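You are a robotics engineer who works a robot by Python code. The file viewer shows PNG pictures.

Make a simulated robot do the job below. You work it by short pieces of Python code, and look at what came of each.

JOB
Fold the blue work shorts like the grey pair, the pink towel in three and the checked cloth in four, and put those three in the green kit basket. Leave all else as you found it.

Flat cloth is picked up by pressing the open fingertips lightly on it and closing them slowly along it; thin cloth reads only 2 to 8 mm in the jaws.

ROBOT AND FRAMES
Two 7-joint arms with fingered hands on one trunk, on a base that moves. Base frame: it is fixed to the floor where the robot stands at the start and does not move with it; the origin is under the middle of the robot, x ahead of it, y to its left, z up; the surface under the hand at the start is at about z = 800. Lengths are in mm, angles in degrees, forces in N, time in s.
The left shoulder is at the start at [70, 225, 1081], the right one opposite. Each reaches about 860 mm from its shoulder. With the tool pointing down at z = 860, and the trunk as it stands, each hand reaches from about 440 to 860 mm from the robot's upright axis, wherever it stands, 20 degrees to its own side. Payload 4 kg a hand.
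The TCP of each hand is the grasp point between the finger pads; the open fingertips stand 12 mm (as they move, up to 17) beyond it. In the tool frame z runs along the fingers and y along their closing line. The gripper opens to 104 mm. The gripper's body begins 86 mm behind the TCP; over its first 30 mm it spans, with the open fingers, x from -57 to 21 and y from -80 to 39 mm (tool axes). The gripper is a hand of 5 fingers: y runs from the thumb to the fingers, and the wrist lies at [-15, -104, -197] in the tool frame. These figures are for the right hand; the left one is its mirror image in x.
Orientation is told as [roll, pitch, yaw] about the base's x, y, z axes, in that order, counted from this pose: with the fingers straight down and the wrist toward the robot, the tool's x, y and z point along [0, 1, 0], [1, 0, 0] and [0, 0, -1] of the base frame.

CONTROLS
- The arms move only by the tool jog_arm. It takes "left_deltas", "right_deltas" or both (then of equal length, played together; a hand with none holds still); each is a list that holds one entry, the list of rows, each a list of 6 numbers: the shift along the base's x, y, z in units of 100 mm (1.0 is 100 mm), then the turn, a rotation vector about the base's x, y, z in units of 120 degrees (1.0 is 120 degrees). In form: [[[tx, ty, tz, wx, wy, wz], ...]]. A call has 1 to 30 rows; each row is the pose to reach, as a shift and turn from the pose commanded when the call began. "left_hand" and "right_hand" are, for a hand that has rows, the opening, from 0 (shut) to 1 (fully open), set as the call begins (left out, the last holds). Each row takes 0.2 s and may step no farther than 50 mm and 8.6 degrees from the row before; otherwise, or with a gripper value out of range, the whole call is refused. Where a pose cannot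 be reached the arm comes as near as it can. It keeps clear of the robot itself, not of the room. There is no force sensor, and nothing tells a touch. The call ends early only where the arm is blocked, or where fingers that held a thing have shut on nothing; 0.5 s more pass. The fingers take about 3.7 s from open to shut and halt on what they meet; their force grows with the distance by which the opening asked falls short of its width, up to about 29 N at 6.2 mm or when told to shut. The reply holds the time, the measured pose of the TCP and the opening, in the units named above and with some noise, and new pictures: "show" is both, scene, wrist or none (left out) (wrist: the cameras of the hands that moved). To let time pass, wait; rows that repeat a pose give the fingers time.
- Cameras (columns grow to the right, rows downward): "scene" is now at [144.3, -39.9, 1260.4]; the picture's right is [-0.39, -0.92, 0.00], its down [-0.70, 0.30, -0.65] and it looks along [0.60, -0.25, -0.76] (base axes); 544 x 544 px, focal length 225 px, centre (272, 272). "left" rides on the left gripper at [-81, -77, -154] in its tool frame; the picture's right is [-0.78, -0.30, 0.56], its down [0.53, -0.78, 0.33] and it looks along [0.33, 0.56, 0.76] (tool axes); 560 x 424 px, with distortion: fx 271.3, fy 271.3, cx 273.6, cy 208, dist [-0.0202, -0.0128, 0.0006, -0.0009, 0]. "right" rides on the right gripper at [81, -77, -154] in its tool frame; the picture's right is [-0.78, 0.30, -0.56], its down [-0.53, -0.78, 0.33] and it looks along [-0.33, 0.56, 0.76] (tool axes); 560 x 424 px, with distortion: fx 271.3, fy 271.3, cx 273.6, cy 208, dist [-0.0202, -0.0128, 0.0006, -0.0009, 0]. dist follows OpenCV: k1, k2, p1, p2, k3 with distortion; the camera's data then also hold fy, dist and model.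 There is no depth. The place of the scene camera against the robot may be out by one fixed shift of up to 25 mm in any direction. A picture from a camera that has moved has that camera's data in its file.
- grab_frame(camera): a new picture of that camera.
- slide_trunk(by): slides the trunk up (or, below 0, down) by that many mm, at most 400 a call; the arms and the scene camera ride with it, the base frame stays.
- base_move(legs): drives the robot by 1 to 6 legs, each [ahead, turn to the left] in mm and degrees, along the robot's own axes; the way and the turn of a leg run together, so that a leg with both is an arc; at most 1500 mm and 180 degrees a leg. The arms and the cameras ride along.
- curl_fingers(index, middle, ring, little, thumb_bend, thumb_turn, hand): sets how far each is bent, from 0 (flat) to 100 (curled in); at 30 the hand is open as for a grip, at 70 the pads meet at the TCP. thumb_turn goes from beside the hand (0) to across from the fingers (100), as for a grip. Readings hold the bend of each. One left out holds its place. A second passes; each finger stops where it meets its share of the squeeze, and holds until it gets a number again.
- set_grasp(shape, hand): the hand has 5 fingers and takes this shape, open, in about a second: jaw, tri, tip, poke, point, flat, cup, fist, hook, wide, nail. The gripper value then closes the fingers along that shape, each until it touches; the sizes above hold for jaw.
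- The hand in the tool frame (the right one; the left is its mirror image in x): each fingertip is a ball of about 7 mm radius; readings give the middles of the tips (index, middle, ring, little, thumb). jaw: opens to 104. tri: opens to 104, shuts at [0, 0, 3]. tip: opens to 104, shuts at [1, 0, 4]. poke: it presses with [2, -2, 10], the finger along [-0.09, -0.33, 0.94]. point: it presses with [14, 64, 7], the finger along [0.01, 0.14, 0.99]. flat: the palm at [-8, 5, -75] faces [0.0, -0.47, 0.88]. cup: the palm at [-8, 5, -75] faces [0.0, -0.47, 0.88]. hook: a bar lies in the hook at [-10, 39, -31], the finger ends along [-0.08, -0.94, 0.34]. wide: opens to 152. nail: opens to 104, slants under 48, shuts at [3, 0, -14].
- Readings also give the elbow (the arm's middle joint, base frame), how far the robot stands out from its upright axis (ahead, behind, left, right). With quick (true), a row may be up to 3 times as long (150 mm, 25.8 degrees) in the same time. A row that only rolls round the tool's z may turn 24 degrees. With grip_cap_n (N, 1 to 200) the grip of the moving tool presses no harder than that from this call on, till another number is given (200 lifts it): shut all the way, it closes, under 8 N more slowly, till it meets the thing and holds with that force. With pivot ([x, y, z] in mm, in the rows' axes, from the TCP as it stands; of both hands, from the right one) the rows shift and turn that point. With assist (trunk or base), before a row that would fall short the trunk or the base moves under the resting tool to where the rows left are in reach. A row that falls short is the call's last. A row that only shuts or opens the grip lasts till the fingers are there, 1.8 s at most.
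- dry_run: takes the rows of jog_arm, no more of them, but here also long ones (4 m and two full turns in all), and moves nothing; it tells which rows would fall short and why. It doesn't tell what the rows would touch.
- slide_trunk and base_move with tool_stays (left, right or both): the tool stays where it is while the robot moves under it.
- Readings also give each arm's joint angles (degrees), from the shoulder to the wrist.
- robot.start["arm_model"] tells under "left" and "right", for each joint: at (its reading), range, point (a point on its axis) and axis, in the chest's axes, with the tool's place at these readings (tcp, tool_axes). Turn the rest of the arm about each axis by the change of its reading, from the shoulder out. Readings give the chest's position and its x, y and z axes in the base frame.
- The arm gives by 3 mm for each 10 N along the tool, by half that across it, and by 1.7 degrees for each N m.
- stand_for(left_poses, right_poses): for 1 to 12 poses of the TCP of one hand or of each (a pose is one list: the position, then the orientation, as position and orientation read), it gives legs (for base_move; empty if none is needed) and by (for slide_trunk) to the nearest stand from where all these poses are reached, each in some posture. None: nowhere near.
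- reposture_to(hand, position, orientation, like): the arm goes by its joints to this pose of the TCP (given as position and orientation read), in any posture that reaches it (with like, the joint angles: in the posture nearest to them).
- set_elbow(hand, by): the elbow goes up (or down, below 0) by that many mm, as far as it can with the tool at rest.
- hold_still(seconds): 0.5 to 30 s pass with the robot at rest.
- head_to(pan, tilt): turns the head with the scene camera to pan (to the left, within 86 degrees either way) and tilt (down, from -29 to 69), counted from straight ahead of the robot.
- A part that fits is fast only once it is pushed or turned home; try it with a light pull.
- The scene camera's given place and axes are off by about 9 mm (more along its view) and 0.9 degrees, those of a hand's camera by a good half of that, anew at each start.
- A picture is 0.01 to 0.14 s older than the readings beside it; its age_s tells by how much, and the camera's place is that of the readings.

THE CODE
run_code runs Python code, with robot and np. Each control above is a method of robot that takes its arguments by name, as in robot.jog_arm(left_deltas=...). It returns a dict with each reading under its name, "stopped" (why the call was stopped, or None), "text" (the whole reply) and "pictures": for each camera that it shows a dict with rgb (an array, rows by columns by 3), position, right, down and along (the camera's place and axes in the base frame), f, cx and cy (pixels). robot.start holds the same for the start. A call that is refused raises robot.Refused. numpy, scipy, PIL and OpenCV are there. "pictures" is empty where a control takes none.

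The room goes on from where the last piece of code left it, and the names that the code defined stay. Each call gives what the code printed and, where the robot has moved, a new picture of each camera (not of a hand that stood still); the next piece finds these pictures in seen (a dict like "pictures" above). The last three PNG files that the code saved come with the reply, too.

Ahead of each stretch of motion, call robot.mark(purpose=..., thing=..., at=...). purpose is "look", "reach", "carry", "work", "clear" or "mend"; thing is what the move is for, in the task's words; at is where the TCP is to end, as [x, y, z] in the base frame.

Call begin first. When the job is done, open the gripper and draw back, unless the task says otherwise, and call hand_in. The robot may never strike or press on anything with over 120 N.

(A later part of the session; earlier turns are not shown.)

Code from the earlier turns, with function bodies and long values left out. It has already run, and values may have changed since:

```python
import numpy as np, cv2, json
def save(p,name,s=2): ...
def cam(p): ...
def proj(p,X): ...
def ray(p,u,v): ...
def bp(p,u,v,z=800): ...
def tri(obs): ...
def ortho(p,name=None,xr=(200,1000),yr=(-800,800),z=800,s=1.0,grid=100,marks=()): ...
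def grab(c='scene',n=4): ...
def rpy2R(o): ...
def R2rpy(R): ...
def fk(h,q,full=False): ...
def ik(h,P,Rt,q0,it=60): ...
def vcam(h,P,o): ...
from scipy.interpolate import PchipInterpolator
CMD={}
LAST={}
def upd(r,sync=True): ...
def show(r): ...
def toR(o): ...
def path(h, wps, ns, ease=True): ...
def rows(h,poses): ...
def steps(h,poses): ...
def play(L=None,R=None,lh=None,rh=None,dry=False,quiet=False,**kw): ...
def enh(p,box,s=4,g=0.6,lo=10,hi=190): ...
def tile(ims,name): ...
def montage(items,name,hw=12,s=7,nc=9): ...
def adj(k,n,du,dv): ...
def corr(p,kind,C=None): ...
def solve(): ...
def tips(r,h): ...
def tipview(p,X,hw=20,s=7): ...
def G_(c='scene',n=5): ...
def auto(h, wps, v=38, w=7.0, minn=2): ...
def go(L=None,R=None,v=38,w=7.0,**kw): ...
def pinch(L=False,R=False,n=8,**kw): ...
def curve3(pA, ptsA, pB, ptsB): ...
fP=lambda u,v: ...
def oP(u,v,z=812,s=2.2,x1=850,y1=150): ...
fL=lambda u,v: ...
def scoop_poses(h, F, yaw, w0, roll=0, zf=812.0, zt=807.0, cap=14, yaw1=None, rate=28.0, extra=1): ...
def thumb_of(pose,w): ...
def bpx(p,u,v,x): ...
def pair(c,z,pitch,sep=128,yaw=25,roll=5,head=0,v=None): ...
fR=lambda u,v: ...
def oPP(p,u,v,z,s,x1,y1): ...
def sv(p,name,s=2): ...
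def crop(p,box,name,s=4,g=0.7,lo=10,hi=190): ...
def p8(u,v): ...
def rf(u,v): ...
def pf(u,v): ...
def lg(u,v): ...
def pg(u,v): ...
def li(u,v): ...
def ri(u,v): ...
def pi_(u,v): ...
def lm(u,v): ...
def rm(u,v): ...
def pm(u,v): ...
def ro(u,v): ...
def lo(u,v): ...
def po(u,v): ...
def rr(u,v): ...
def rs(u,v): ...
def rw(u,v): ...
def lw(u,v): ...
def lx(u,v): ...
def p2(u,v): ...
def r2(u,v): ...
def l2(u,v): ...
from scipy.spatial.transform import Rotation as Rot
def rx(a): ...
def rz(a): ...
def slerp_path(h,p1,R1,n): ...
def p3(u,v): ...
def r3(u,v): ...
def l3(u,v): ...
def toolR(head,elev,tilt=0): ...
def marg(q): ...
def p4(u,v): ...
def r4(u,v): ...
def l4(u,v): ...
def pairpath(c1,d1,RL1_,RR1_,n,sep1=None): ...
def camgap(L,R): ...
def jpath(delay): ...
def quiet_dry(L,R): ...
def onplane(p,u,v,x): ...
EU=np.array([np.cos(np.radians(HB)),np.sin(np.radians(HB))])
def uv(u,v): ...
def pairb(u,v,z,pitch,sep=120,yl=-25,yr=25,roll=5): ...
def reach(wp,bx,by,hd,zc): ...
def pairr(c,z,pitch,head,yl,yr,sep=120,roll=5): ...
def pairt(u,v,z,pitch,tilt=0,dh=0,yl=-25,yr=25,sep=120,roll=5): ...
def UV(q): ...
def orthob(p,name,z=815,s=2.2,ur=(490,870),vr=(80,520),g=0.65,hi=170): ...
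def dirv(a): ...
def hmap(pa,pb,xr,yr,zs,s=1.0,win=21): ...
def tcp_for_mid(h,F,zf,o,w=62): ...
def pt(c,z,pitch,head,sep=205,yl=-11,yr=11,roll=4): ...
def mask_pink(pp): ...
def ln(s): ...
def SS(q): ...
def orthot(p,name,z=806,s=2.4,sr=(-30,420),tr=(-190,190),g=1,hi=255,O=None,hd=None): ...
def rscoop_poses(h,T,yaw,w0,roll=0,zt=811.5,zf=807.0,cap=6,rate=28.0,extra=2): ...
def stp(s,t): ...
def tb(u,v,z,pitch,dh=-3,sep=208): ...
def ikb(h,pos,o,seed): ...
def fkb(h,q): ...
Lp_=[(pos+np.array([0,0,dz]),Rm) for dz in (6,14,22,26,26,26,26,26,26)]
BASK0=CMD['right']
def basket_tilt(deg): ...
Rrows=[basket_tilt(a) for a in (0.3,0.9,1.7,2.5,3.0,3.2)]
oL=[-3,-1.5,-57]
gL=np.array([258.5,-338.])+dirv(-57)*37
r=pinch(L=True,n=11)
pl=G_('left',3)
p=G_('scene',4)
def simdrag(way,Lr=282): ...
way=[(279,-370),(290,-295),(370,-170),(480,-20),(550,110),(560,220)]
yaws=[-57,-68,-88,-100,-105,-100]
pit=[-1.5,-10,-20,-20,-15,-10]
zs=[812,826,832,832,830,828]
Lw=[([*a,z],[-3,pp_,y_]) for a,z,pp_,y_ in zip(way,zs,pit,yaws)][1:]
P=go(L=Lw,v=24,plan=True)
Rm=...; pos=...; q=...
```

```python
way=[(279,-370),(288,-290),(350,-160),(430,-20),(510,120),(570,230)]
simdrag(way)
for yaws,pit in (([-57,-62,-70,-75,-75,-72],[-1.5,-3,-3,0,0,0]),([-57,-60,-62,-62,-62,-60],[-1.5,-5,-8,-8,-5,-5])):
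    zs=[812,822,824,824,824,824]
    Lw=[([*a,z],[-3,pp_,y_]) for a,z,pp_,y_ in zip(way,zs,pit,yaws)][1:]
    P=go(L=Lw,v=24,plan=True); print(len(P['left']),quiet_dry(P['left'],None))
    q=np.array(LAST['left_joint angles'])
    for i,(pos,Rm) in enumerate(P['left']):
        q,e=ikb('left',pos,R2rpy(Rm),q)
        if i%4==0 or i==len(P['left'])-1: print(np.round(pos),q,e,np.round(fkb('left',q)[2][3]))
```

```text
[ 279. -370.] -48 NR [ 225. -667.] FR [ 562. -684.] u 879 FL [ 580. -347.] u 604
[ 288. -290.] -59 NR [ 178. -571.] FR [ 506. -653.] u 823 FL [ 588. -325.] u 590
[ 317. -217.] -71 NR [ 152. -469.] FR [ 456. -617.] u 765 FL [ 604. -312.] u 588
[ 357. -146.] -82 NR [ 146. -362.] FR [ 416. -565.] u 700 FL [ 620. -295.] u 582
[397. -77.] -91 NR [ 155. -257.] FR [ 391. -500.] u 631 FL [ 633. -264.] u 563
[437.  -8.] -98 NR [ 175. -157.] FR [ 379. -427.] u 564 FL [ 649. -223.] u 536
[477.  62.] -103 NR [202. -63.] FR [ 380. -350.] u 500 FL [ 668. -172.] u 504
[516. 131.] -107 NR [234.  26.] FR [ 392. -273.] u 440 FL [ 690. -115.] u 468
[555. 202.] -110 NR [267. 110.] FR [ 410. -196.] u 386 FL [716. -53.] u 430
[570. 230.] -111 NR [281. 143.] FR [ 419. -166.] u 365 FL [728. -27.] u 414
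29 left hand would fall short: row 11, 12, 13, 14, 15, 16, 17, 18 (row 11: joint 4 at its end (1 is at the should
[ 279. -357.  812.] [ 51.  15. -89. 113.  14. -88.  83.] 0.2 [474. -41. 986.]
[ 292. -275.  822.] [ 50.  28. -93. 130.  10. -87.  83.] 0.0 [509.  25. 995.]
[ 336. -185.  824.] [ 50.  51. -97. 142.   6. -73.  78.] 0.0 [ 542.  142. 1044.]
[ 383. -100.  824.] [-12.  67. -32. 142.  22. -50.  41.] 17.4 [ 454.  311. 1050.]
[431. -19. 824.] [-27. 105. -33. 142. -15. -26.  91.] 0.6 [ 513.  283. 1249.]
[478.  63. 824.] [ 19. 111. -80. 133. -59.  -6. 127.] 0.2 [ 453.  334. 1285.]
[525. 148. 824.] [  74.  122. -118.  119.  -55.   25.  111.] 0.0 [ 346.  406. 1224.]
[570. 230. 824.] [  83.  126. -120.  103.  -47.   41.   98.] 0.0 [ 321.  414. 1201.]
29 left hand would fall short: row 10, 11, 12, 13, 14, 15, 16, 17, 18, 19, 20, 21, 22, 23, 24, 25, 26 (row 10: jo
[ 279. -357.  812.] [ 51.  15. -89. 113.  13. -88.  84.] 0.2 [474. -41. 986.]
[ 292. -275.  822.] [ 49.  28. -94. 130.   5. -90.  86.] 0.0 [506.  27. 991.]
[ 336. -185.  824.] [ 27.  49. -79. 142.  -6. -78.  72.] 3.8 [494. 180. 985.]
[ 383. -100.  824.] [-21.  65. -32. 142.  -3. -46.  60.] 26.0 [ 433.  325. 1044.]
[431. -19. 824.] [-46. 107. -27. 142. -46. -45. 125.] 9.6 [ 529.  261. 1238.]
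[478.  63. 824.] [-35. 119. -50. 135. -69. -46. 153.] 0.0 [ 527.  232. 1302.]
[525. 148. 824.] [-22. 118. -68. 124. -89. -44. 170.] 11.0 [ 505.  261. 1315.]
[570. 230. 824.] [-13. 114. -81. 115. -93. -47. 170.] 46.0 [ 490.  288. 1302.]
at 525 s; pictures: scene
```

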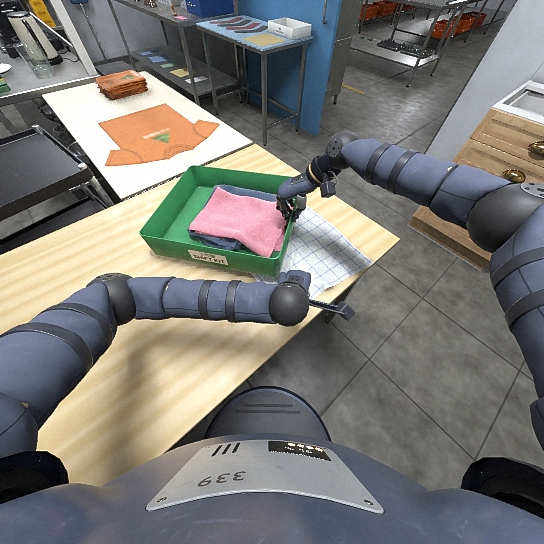

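```python
def ikh(h,pos,Rm,seed,hd,zc=1189,b=(42,-15)):
    Q=rz(hd); q,e=ik(h,Q.T@(np.array(pos,float)-[b[0],b[1],zc]),Q.T@Rm,seed,it=150)
    pts=fk(h,q,True)[2]@Q.T+[b[0],b[1],zc]; return np.round(q),round(e,1),np.round(pts[3])
import warnings; warnings.filterwarnings('ignore')
yaws=[-57,-62,-70,-75,-75,-72]; pit=[-1.5,-3,-3,0,0,0]; zs=[812,822,824,824,824,824]
Lw=[([*a,z],[-3,pp_,y_]) for a,z,pp_,y_ in zip(way,zs,pit,yaws)][1:]
P=go(L=Lw,v=24,plan=True)
for HD in (-15,-5):
    q=np.array(LAST['left_joint angles']); qr_=np.array(LAST['right_joint angles'])
    for pos,Rm in P['left'][:8]: q,e,el=ikh('left',pos,Rm,q,-45.4)
    print('phase1',np.round(pos),q,e)
    for hd in np.linspace(-45.4,HD,6):
        q,e,el=ikh('left',pos,Rm,q,hd); qr_,er,elr=ikh('right',*CMD['right'],qr_,hd)
    print(HD,'L',q,e,el,'R',qr_,er,elr)
    for i,(pos,Rm) in enumerate(P['left'][8:]):
        q,e,el=ikh('left',pos,Rm,q,HD)
        if i%4==0: print('  ',np.round(pos),q,e,el)
```

```text
phase1 [ 324. -207.  824.] [ 50.  44. -96. 139.   7. -78.  80.] 0.0
-15 L [ 58.  16. -98. 120.  23. -67.  61.] 0.0 [ 449.  182. 1016.] R [ 83.  74. -97.  94. 107. -47. -37.] 0.0 [  76. -580. 1173.]
   [ 336. -185.  824.] [ 59.  21. -98. 123.  24. -64.  59.] 0.0 [ 454.  211. 1025.]
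   [ 383. -100.  824.] [  65.   39. -101.  128.   32.  -50.   48.] 0.0 [ 451.  309. 1072.]
   [431. -19. 824.] [  74.   54. -108.  126.   49.  -36.   28.] 0.0 [ 426.  381. 1127.]
   [478.  63. 824.] [  84.   66. -117.  121.   75.  -27.   -3.] 0.0 [ 386.  431. 1164.]
   [525. 148. 824.] [  85.   75. -116.  110.  106.  -30.  -41.] 0.0 [ 346.  462. 1171.]
   [570. 230. 824.] [  83.   79. -112.   97.  125.  -39.  -63.] 0.0 [ 327.  473. 1171.]
phase1 [ 324. -207.  824.] [ 50.  44. -96. 139.   7. -78.  80.] 0.0
-5 L [  60.    7. -100.  114.   27.  -63.   55.] 0.0 [ 415.  198. 1020.] R [ 81.  91. -98. 100. 108. -45. -38.] 0.1 [  79. -576. 1184.]
   [ 336. -185.  824.] [  61.   11. -100.  116.   29.  -60.   53.] 0.0 [ 420.  224. 1029.]
   [ 383. -100.  824.] [  68.   28. -102.  120.   40.  -48.   41.] 0.0 [ 420.  315. 1073.]
   [431. -19. 824.] [  77.   41. -109.  119.   57.  -35.   21.] 0.0 [ 403.  380. 1125.]
   [478.  63. 824.] [  85.   51. -116.  114.   83.  -28.   -8.] 0.0 [ 372.  428. 1160.]
   [525. 148. 824.] [  83.   60. -111.  103.  108.  -33.  -41.] 0.0 [ 335.  461. 1159.]
   [570. 230. 824.] [  79.   63. -105.   90.  122.  -42.  -61.] 0.0 [ 317.  474. 1153.]
at 525 s; pictures: none, as the robot has not moved
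```

```python
Lw=[([292,-295,822],[-3,-3,-68]),([340,-215,824],[-3,-3,-82])]
P=go(L=Lw,v=20,plan=True); n=len(P['left'])
Rrows=[basket_tilt(a) for a in (3.6,4.2,4.6)]
t=quiet_dry(P['left'],Rrows); print(n,t)
if 'every row' in t:
    robot.mark(purpose='work',thing='checked cloth',at=[340,-215,824])
    r=play(P['left'],Rrows); print(r['left_fingertips'])
    p=G_('scene',4); crop(p,(130,150,410,360),'s.png',4,g=1,lo=10,hi=255)
```

```text
9 every row is in reach
t 527.2 stopped None chest [41.1, -17.2, 1188.9] base [42.0, -15.3, -45.4]
  left [340.4, -215.3, 824.0] [-2.8, -3.3, -82.0] w 0.0 q [55.9, 50.9, -97.1, 136.4, 16.0, -59.5, 64.9] elb [552.0, 132.0, 1062.0]
  right [451.2, -505.4, 903.6] [0.2, 4.7, 32.8] w 0.0 q [83.5, 20.5, -93.2, 59.9, 110.6, -58.1, -46.5] elb [82.0, -516.0, 1152.0]
[[-7.0, 0.2, 3.4], [12.1, 2.0, 5.1], [26.6, -0.2, 0.5], [42.2, 2.3, -13.2], [2.2, -4.8, 2.3]]
at 527 s; pictures: scene, right, left, s.png
```

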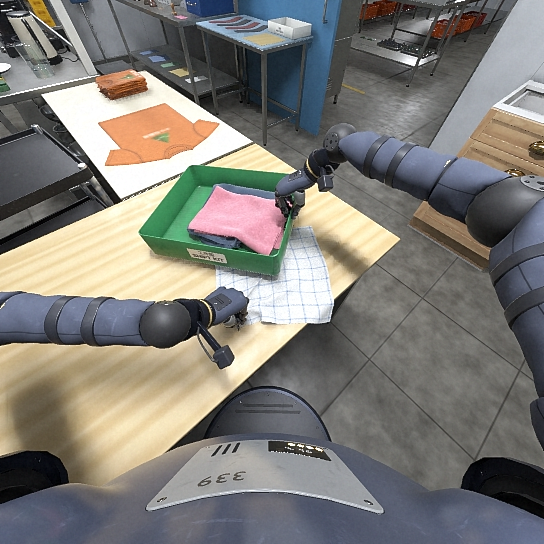

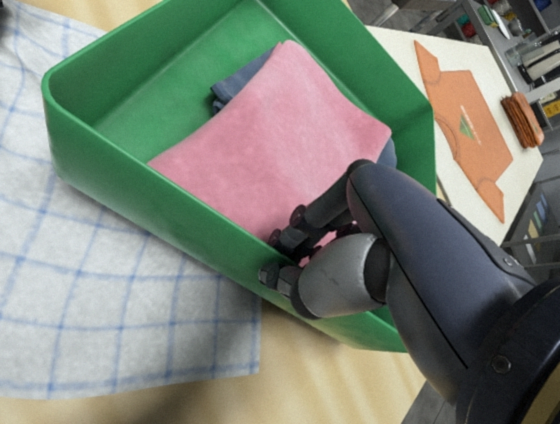

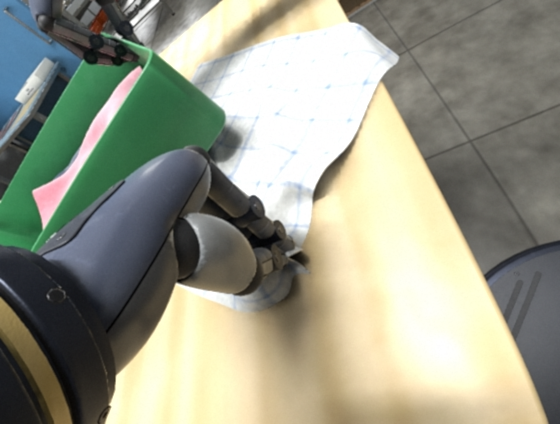

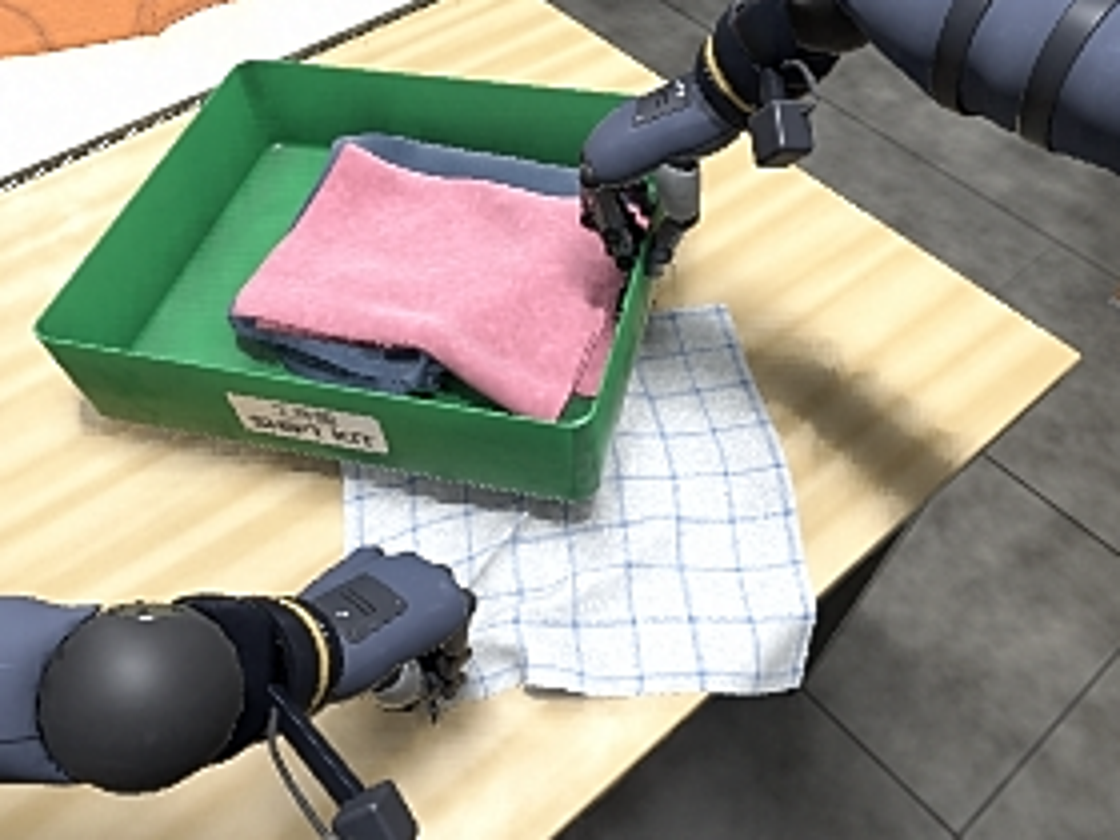

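```python
pl=G_('left',6)
crop(pl,(210,190,350,330),'l.png',7,g=0.7,lo=10,hi=230)
ortho(p,'o1.png',(130,620),(-650,-100),802,1.8,grid=50)
```

```text
at 527 s; pictures: l.png, o1.png
```

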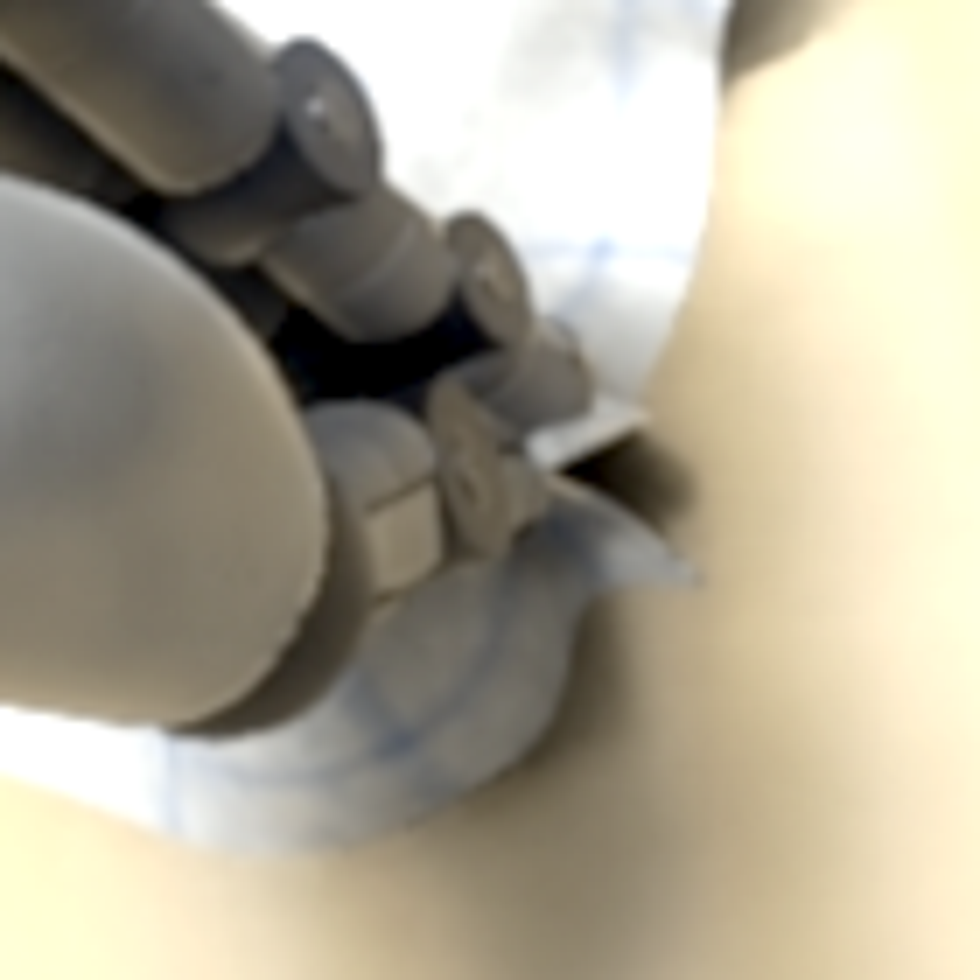

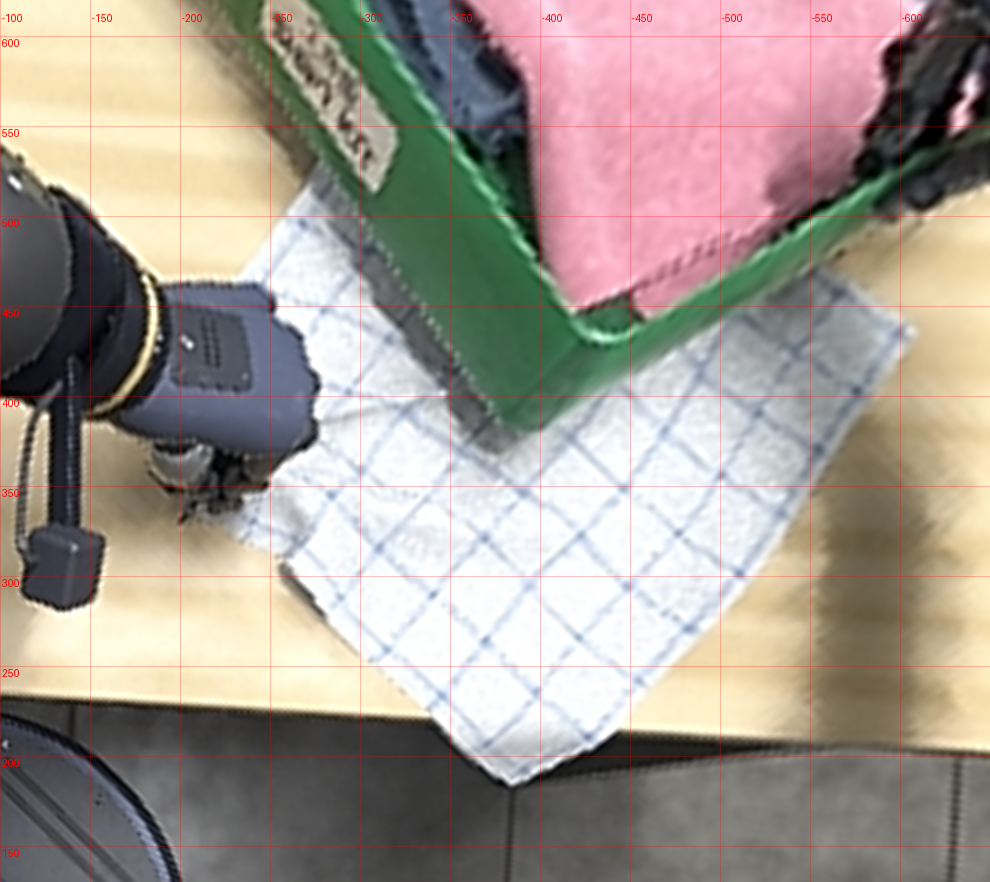

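```python
robot.mark(purpose='work',thing='checked cloth',at=[401,-9,824])
keepR=CMD['right']
r=robot.base_move(legs=[[0,36]],tool_stays='right'); upd(r); show(r); print(r['left_fingertips'],r['right_fingertips'])
print(np.round(keepR[0]-CMD['right'][0],1))
p=G_('scene',4); pl=G_('left',4)
crop(pl,(210,190,350,330),'l.png',5,g=0.7,lo=10,hi=230)
ortho(p,'o1.png',(130,720),(-650,100),802,1.4,grid=50)
```

```text
t 533.2 stopped None chest [40.9, -17.6, 1188.9] base [41.4, -18.4, -8.8]
  left [399.7, 0.9, 823.6] [-2.6, -3.3, -45.5] w 0.0 q [55.4, 50.7, -96.6, 136.3, 15.9, -59.8, 64.5] elb [362.0, 407.0, 1060.0]
  right [454.9, -501.7, 904.9] [-0.1, 4.6, 33.3] w 0.0 q [82.8, 82.6, -95.7, 98.3, 105.1, -49.1, -34.4] elb [86.0, -580.0, 1179.0]
[[-7.0, 0.2, 3.4], [12.0, 0.9, 3.9], [26.6, -0.2, 0.5], [42.2, 2.3, -13.2], [1.8, -3.9, 2.1]] [[6.1, 2.9, 3.8], [-10.9, 2.6, 2.8], [-28.0, 2.3, -0.2], [-41.7, 1.2, -11.7], [0.9, -8.8, 4.0]]
[-4.4 -3.3  0.2]
at 533 s; pictures: scene, right, left, l.png, o1.png
```

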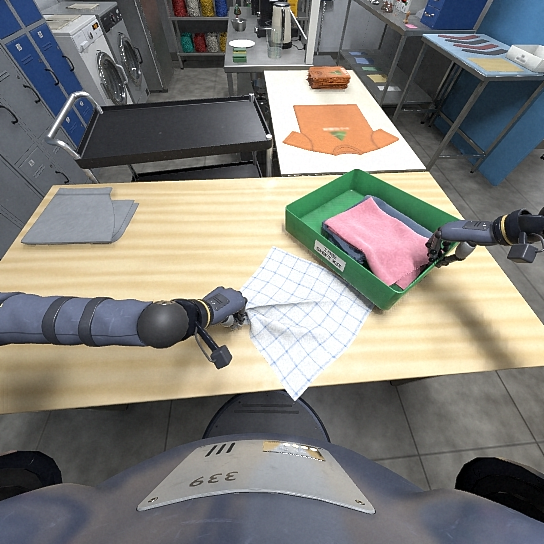

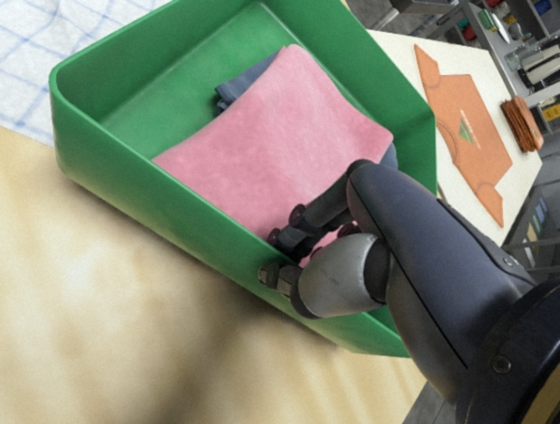

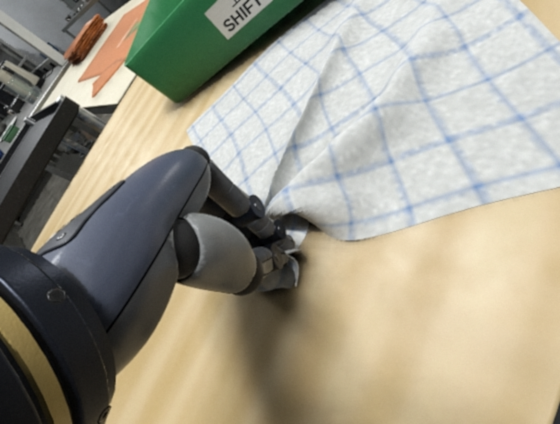

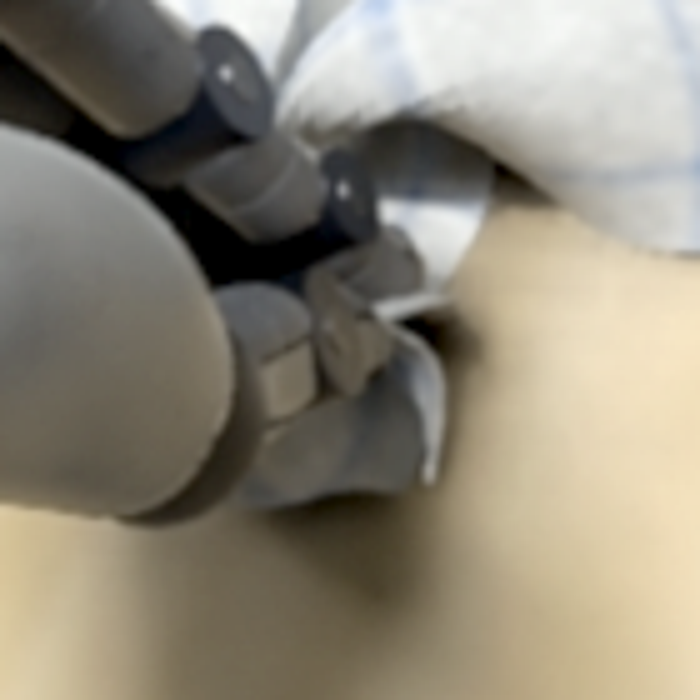

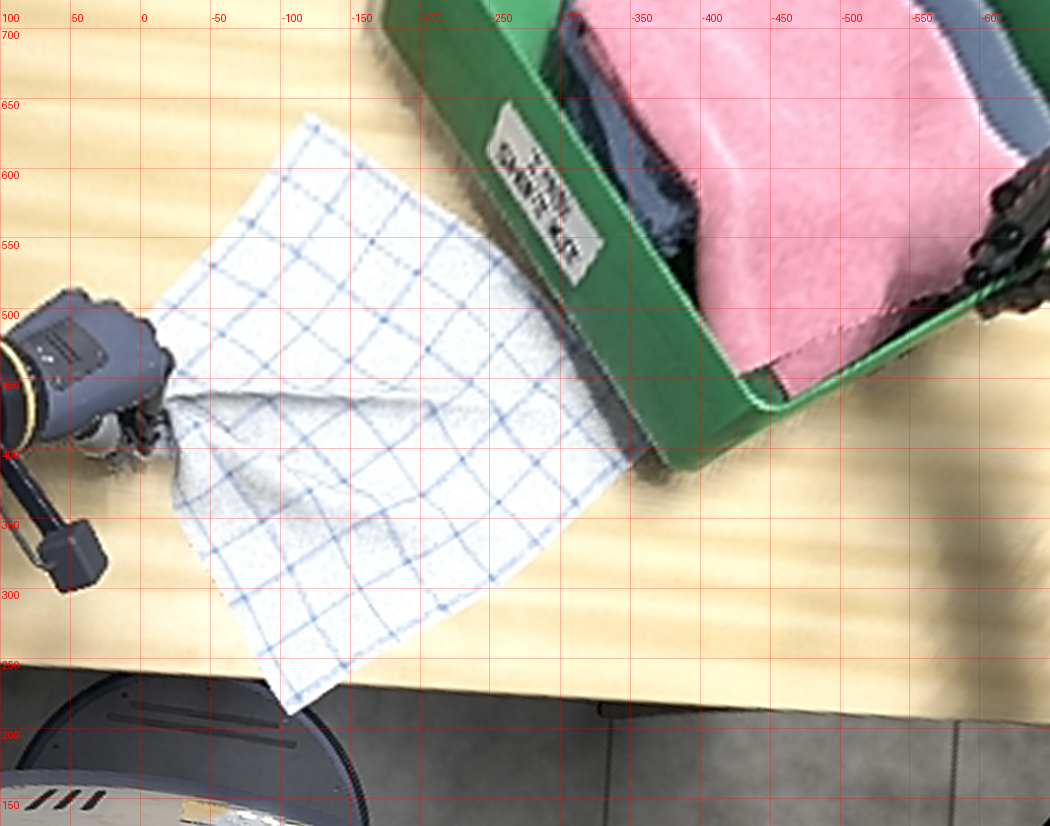

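```python
off=CMD['right'][0]-keepR[0]; off[2]=0
Lw=[([440,70,823],[-3,-2,-68]),([470,140,818],[-3,-1.5,-82])]
P=go(L=Lw,v=20,plan=True); n=len(P['left'])
Rrows=[CMD['right']]*(n-1)+[(basket_tilt(a)[0]+off*k,basket_tilt(a)[1]) for a,k in ((4.2,1),(3.3,.9),(2.2,.8),(1.2,.6),(0.5,.5),(0.1,.5),(-0.15,.5))]
t=quiet_dry(P['left'],Rrows); print(n,t)
q=np.array(LAST['left_joint angles'])
for pos,Rm in P['left']: q,e=ikb('left',pos,R2rpy(Rm),q)
print(q,e)
```

```text
8 every row is in reach
[  85.   69. -118.  114.  108.  -30.  -48.] 0.0
at 533 s; pictures: scene
```

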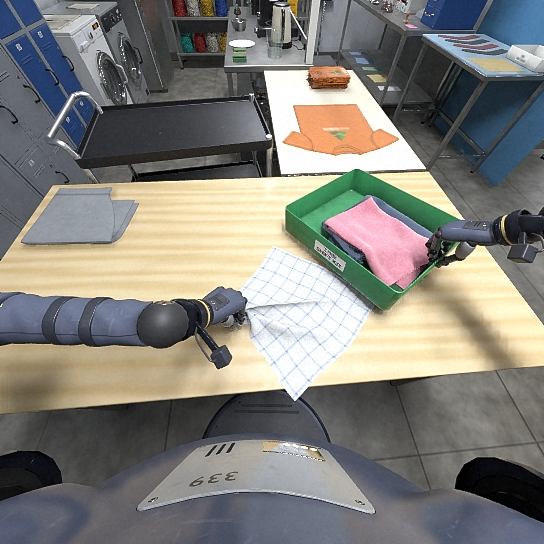

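```python
robot.mark(purpose='work',thing='checked cloth',at=[470,140,818])
r=play(P['left'],None); print(r['left_fingertips'])
p=G_('scene',4)
ortho(p,'o1.png',(180,780),(-500,300),802,1.3,grid=50)
```

```text
t 535.1 stopped None chest [40.9, -17.3, 1190.0] base [41.4, -18.4, -8.8]
  left [470.0, 140.0, 818.8] [-2.9, -1.8, -82.2] w 0.0 q [82.8, 69.1, -115.9, 113.6, 107.8, -30.7, -48.3] elb [321.0, 473.0, 1164.0]
  right [454.8, -501.6, 905.1] [0.0, 4.6, 33.2] w 0.0 q [82.7, 82.5, -95.8, 98.2, 105.2, -49.0, -34.5] elb [87.0, -580.0, 1180.0]
[[-7.0, 0.2, 3.4], [12.9, 3.6, 5.6], [26.6, -0.2, 0.5], [42.2, 2.3, -13.2], [3.0, -3.6, 1.6]]
at 535 s; pictures: scene, left, o1.png
```

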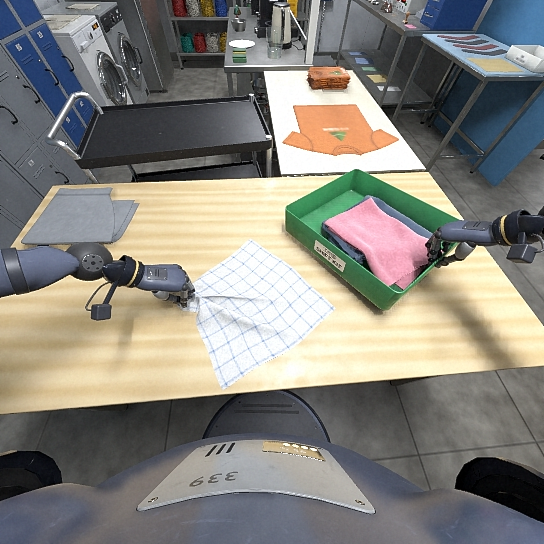

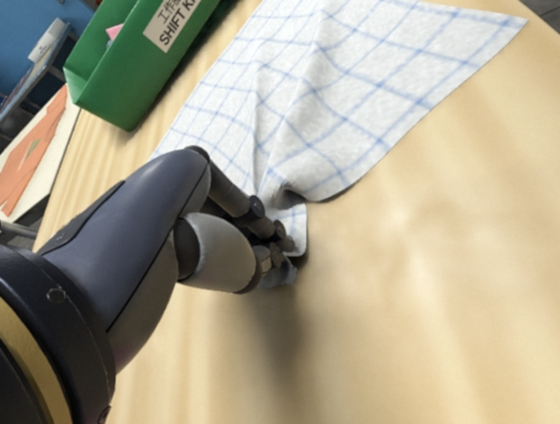

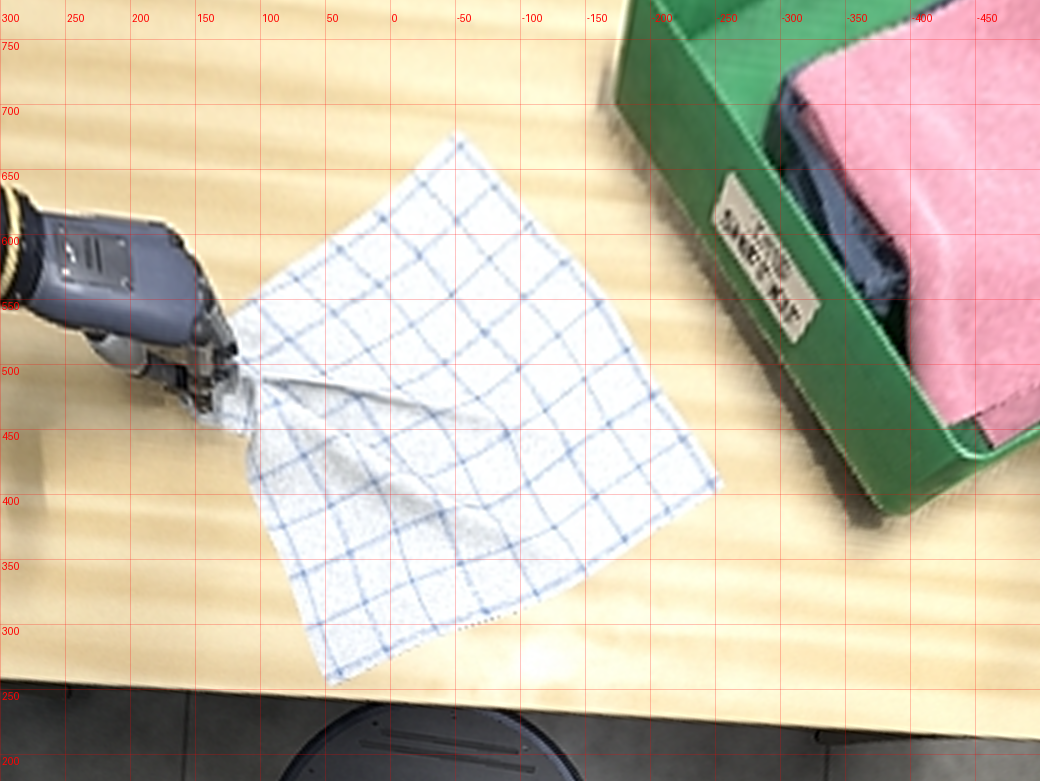

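```python
Rrows=[(basket_tilt(a)[0]+off*k,basket_tilt(a)[1]) for a,k in ((4.2,1),(3.3,.9),(2.2,.8),(1.2,.6),(0.5,.5),(0.1,.5),(-0.15,.5))]
robot.mark(purpose='carry',thing='green kit basket',at=[round(float(x)) for x in Rrows[-1][0]])
pos,Rm=CMD['left']
Lrows=[(pos+np.array([0,0,1.0*k]),Rm) for k in range(1,8)]
r=play(Lrows,Rrows,lh=0.55,quiet=True)
robot.mark(purpose='clear',thing='green kit basket',at=[470,-330,990])
pr_,Rr_0=CMD['right']
Lw=[([475,145,880],[-3,-2,-70]),([480,200,930],[-3,-2,-30]),([480,215,935],[-3,-2,10])]
PL_=go(L=Lw,plan=True)['left']
PR_=go(R=[(list(pr_+[0,0,55]),list(R2rpy(Rr_0)),20),([500,-380,975],[3,-2,25]),([590,-170,950],[3,-2,20])],plan=True)['right']
PR_=[CMD['right']]*5+PR_
print(len(PL_),len(PR_),quiet_dry(PL_,PR_))
r=play(PL_,PR_,rh=0.55)
p=G_('scene',6); pl=G_('left',4); pr=G_('right',4)
ortho(pl,'l.png',(230,730),(-300,260),802,1.7,grid=50);ortho(pr,'r.png',(230,730),(-300,260),802,1.7,grid=50);ortho(p,'o1.png',(230,730),(-300,260),802,1.7,grid=50)
```

```text
14 20 left hand would fall short: row 13, 14, 15, 16, 17, 18, 19, 20 (row 13: joint 4 at its end (1 is at the should
t 540.1 stopped None chest [40.9, -16.3, 1188.4] base [41.4, -18.4, -8.8]
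  left [481.6, 214.7, 933.9] [-3.2, -1.7, 2.1] w 56.5 q [91.3, 85.7, -107.6, 143.8, 38.5, -67.6, 82.2] elb [238.0, 512.0, 1183.0]
  right [500.9, -378.6, 975.7] [3.1, -1.9, 25.0] w 56.9 q [88.4, 75.5, -91.8, 112.1, 89.3, -48.0, 3.5] elb [128.0, -576.0, 1185.0]
at 540 s; pictures: scene, right, left, l.png, r.png, o1.png
```

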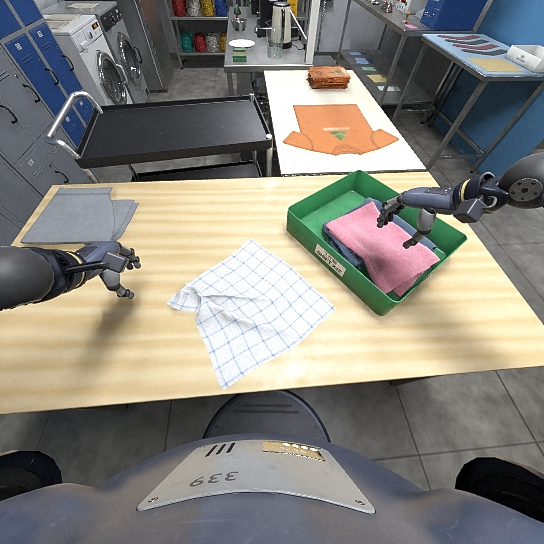

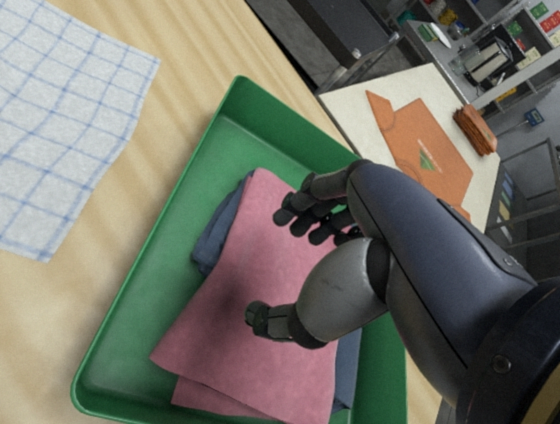

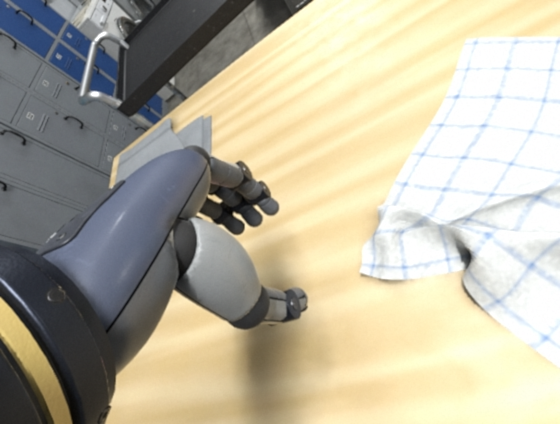

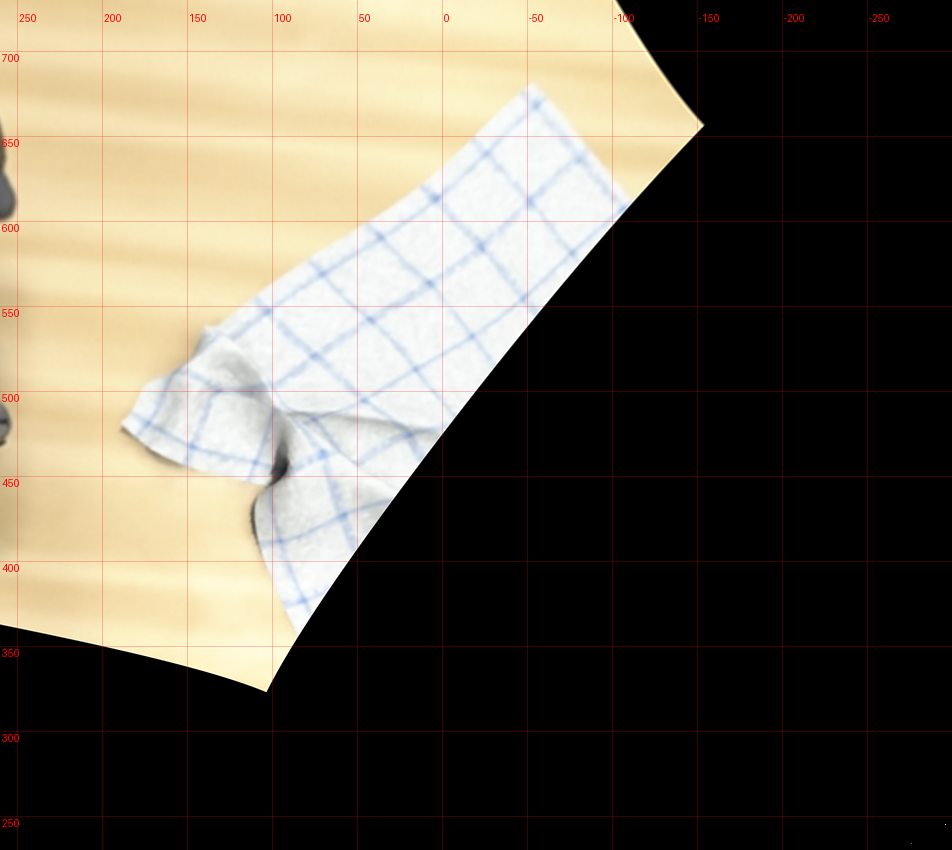

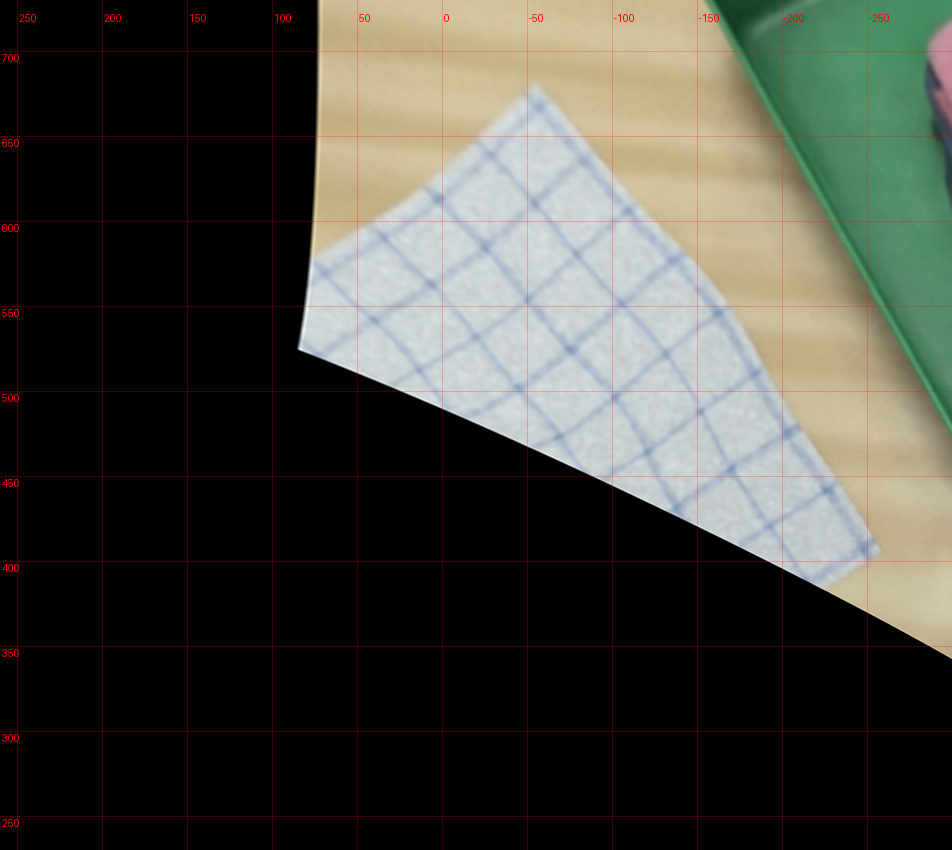

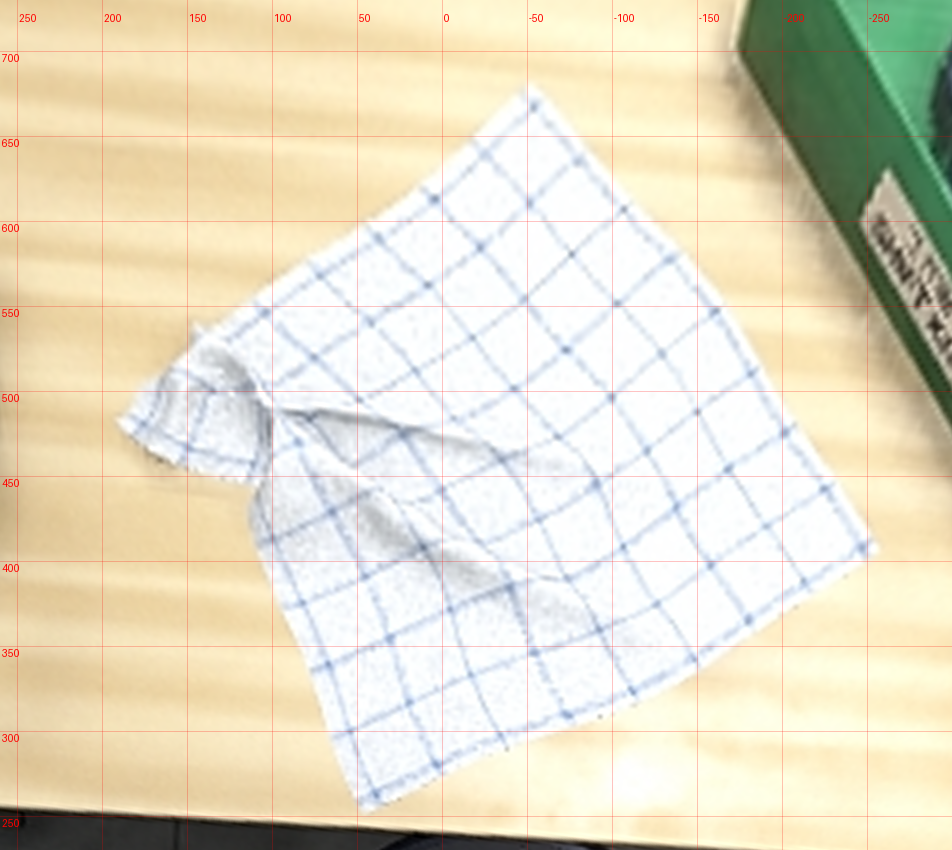

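```python
upd(r)
_play0=play if '_play0' not in globals() else _play0
def play(L=None,R=None,lh=None,rh=None,dry=False,quiet=False,**kw):
    r_=_play0(L,R,lh,rh,dry,quiet,**kw)
    if not dry and 'out of reach' in r_['text']: print('FELL SHORT'); upd(r_)
    return r_
for nm,(a_,b_) in dict(B=(288,210),C=(358,171),D=(467,235),A=(389,302)).items(): print(nm,np.round(bp(p,a_,b_,890)))
o=[-3,5,18]; F0=np.array([478,171.]); F1=F0+dirv(45)*72
a0=tcp_for_mid('left',F0,835,o,57); a1=tcp_for_mid('left',F0,806,o,57); a2=tcp_for_mid('left',F1,806,o,57)
Lw=[(a0,o,28),(a1,o,10),(a2,o,16),(list(np.array(a2)+[0,0,18]),o,15),([505,205,868],[-3,-1,20],20)]
PL_=go(L=Lw,plan=True)['left']
PR_=go(R=[([570,-200,955],[3,-2,28],30),([628,-50,880],[3,-1,32],26)],plan=True)['right']
n=max(len(PL_),len(PR_)); t=quiet_dry(PL_,PR_); print(len(PL_),len(PR_),t,camgap(PL_+[PL_[-1]]*(n-len(PL_)),PR_+[PR_[-1]]*(n-len(PR_))))
if 'every row' in t:
    robot.mark(purpose='work',thing='checked cloth',at=[round(float(x)) for x in a2])
    r=play(PL_,PR_)
    p=G_('scene',6); pl=G_('left',4); pr=G_('right',4)
    ortho(pl,'l.png',(230,730),(-300,300),802,1.7,grid=50);ortho(pr,'r.png',(230,730),(-300,300),802,1.7,grid=50);ortho(p,'o1.png',(230,730),(-300,300),802,1.7,grid=50)
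```

```text
B [ 698. -173.  890.]
C [ 861. -451.  890.]
D [ 537. -655.  890.]
A [ 370. -350.  890.]
16 14 left hand would fall short: row 2 (row 2: joint 4 at its end (1 is at the shoulder); short by 39.0 mm and 4.0  155.3920035146639
at 540 s; pictures: scene
```

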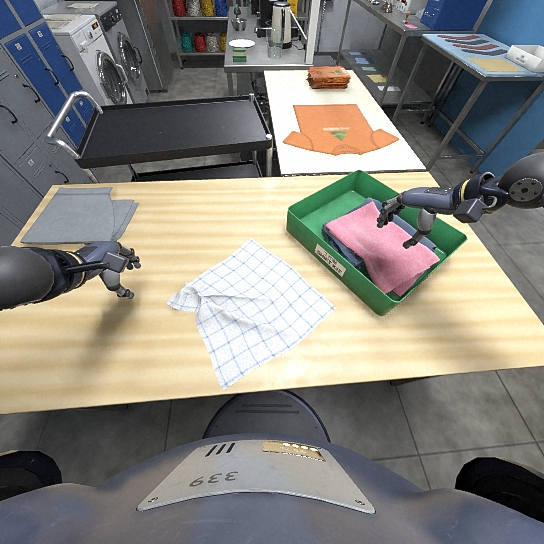

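```python
Lw=[([484,208,885],[-3,0,4],26),(a0,o,26),(a1,o,10),(a2,o,16),(list(np.array(a2)+[0,0,18]),o,15),([515,212,865],[-3,-1,18],20)]
PL_=go(L=Lw,plan=True)['left']
n=max(len(PL_),len(PR_)); t=quiet_dry(PL_,PR_); print(len(PL_),len(PR_),t,camgap(PL_+[PL_[-1]]*(n-len(PL_)),PR_+[PR_[-1]]*(n-len(PR_))))
if 'every row' in t:
    robot.mark(purpose='work',thing='checked cloth',at=[round(float(x)) for x in a2])
    r=play(PL_,PR_)
    p=G_('scene',6); pl=G_('left',4); pr=G_('right',4)
    ortho(pl,'l.png',(230,730),(-300,300),802,1.7,grid=50);ortho(pr,'r.png',(230,730),(-300,300),802,1.7,grid=50);ortho(p,'o1.png',(230,730),(-300,300),802,1.7,grid=50)
```

```text
17 14 every row is in reach 159.7594126890416
t 544.0 stopped None chest [40.6, -16.7, 1189.2] base [41.4, -18.4, -8.8]
  left [515.6, 212.3, 866.0] [-2.7, -1.2, 18.1] w 56.9 q [82.3, 71.1, -111.2, 133.3, 28.0, -75.4, 105.8] elb [312.0, 479.0, 1165.0]
  right [627.0, -50.2, 879.7] [3.1, -1.2, 31.6] w 56.9 q [79.3, 18.0, -95.2, 84.3, 60.9, -46.3, 37.4] elb [373.0, -380.0, 1128.0]
at 544 s; pictures: scene, right, left, l.png, r.png, o1.png
```

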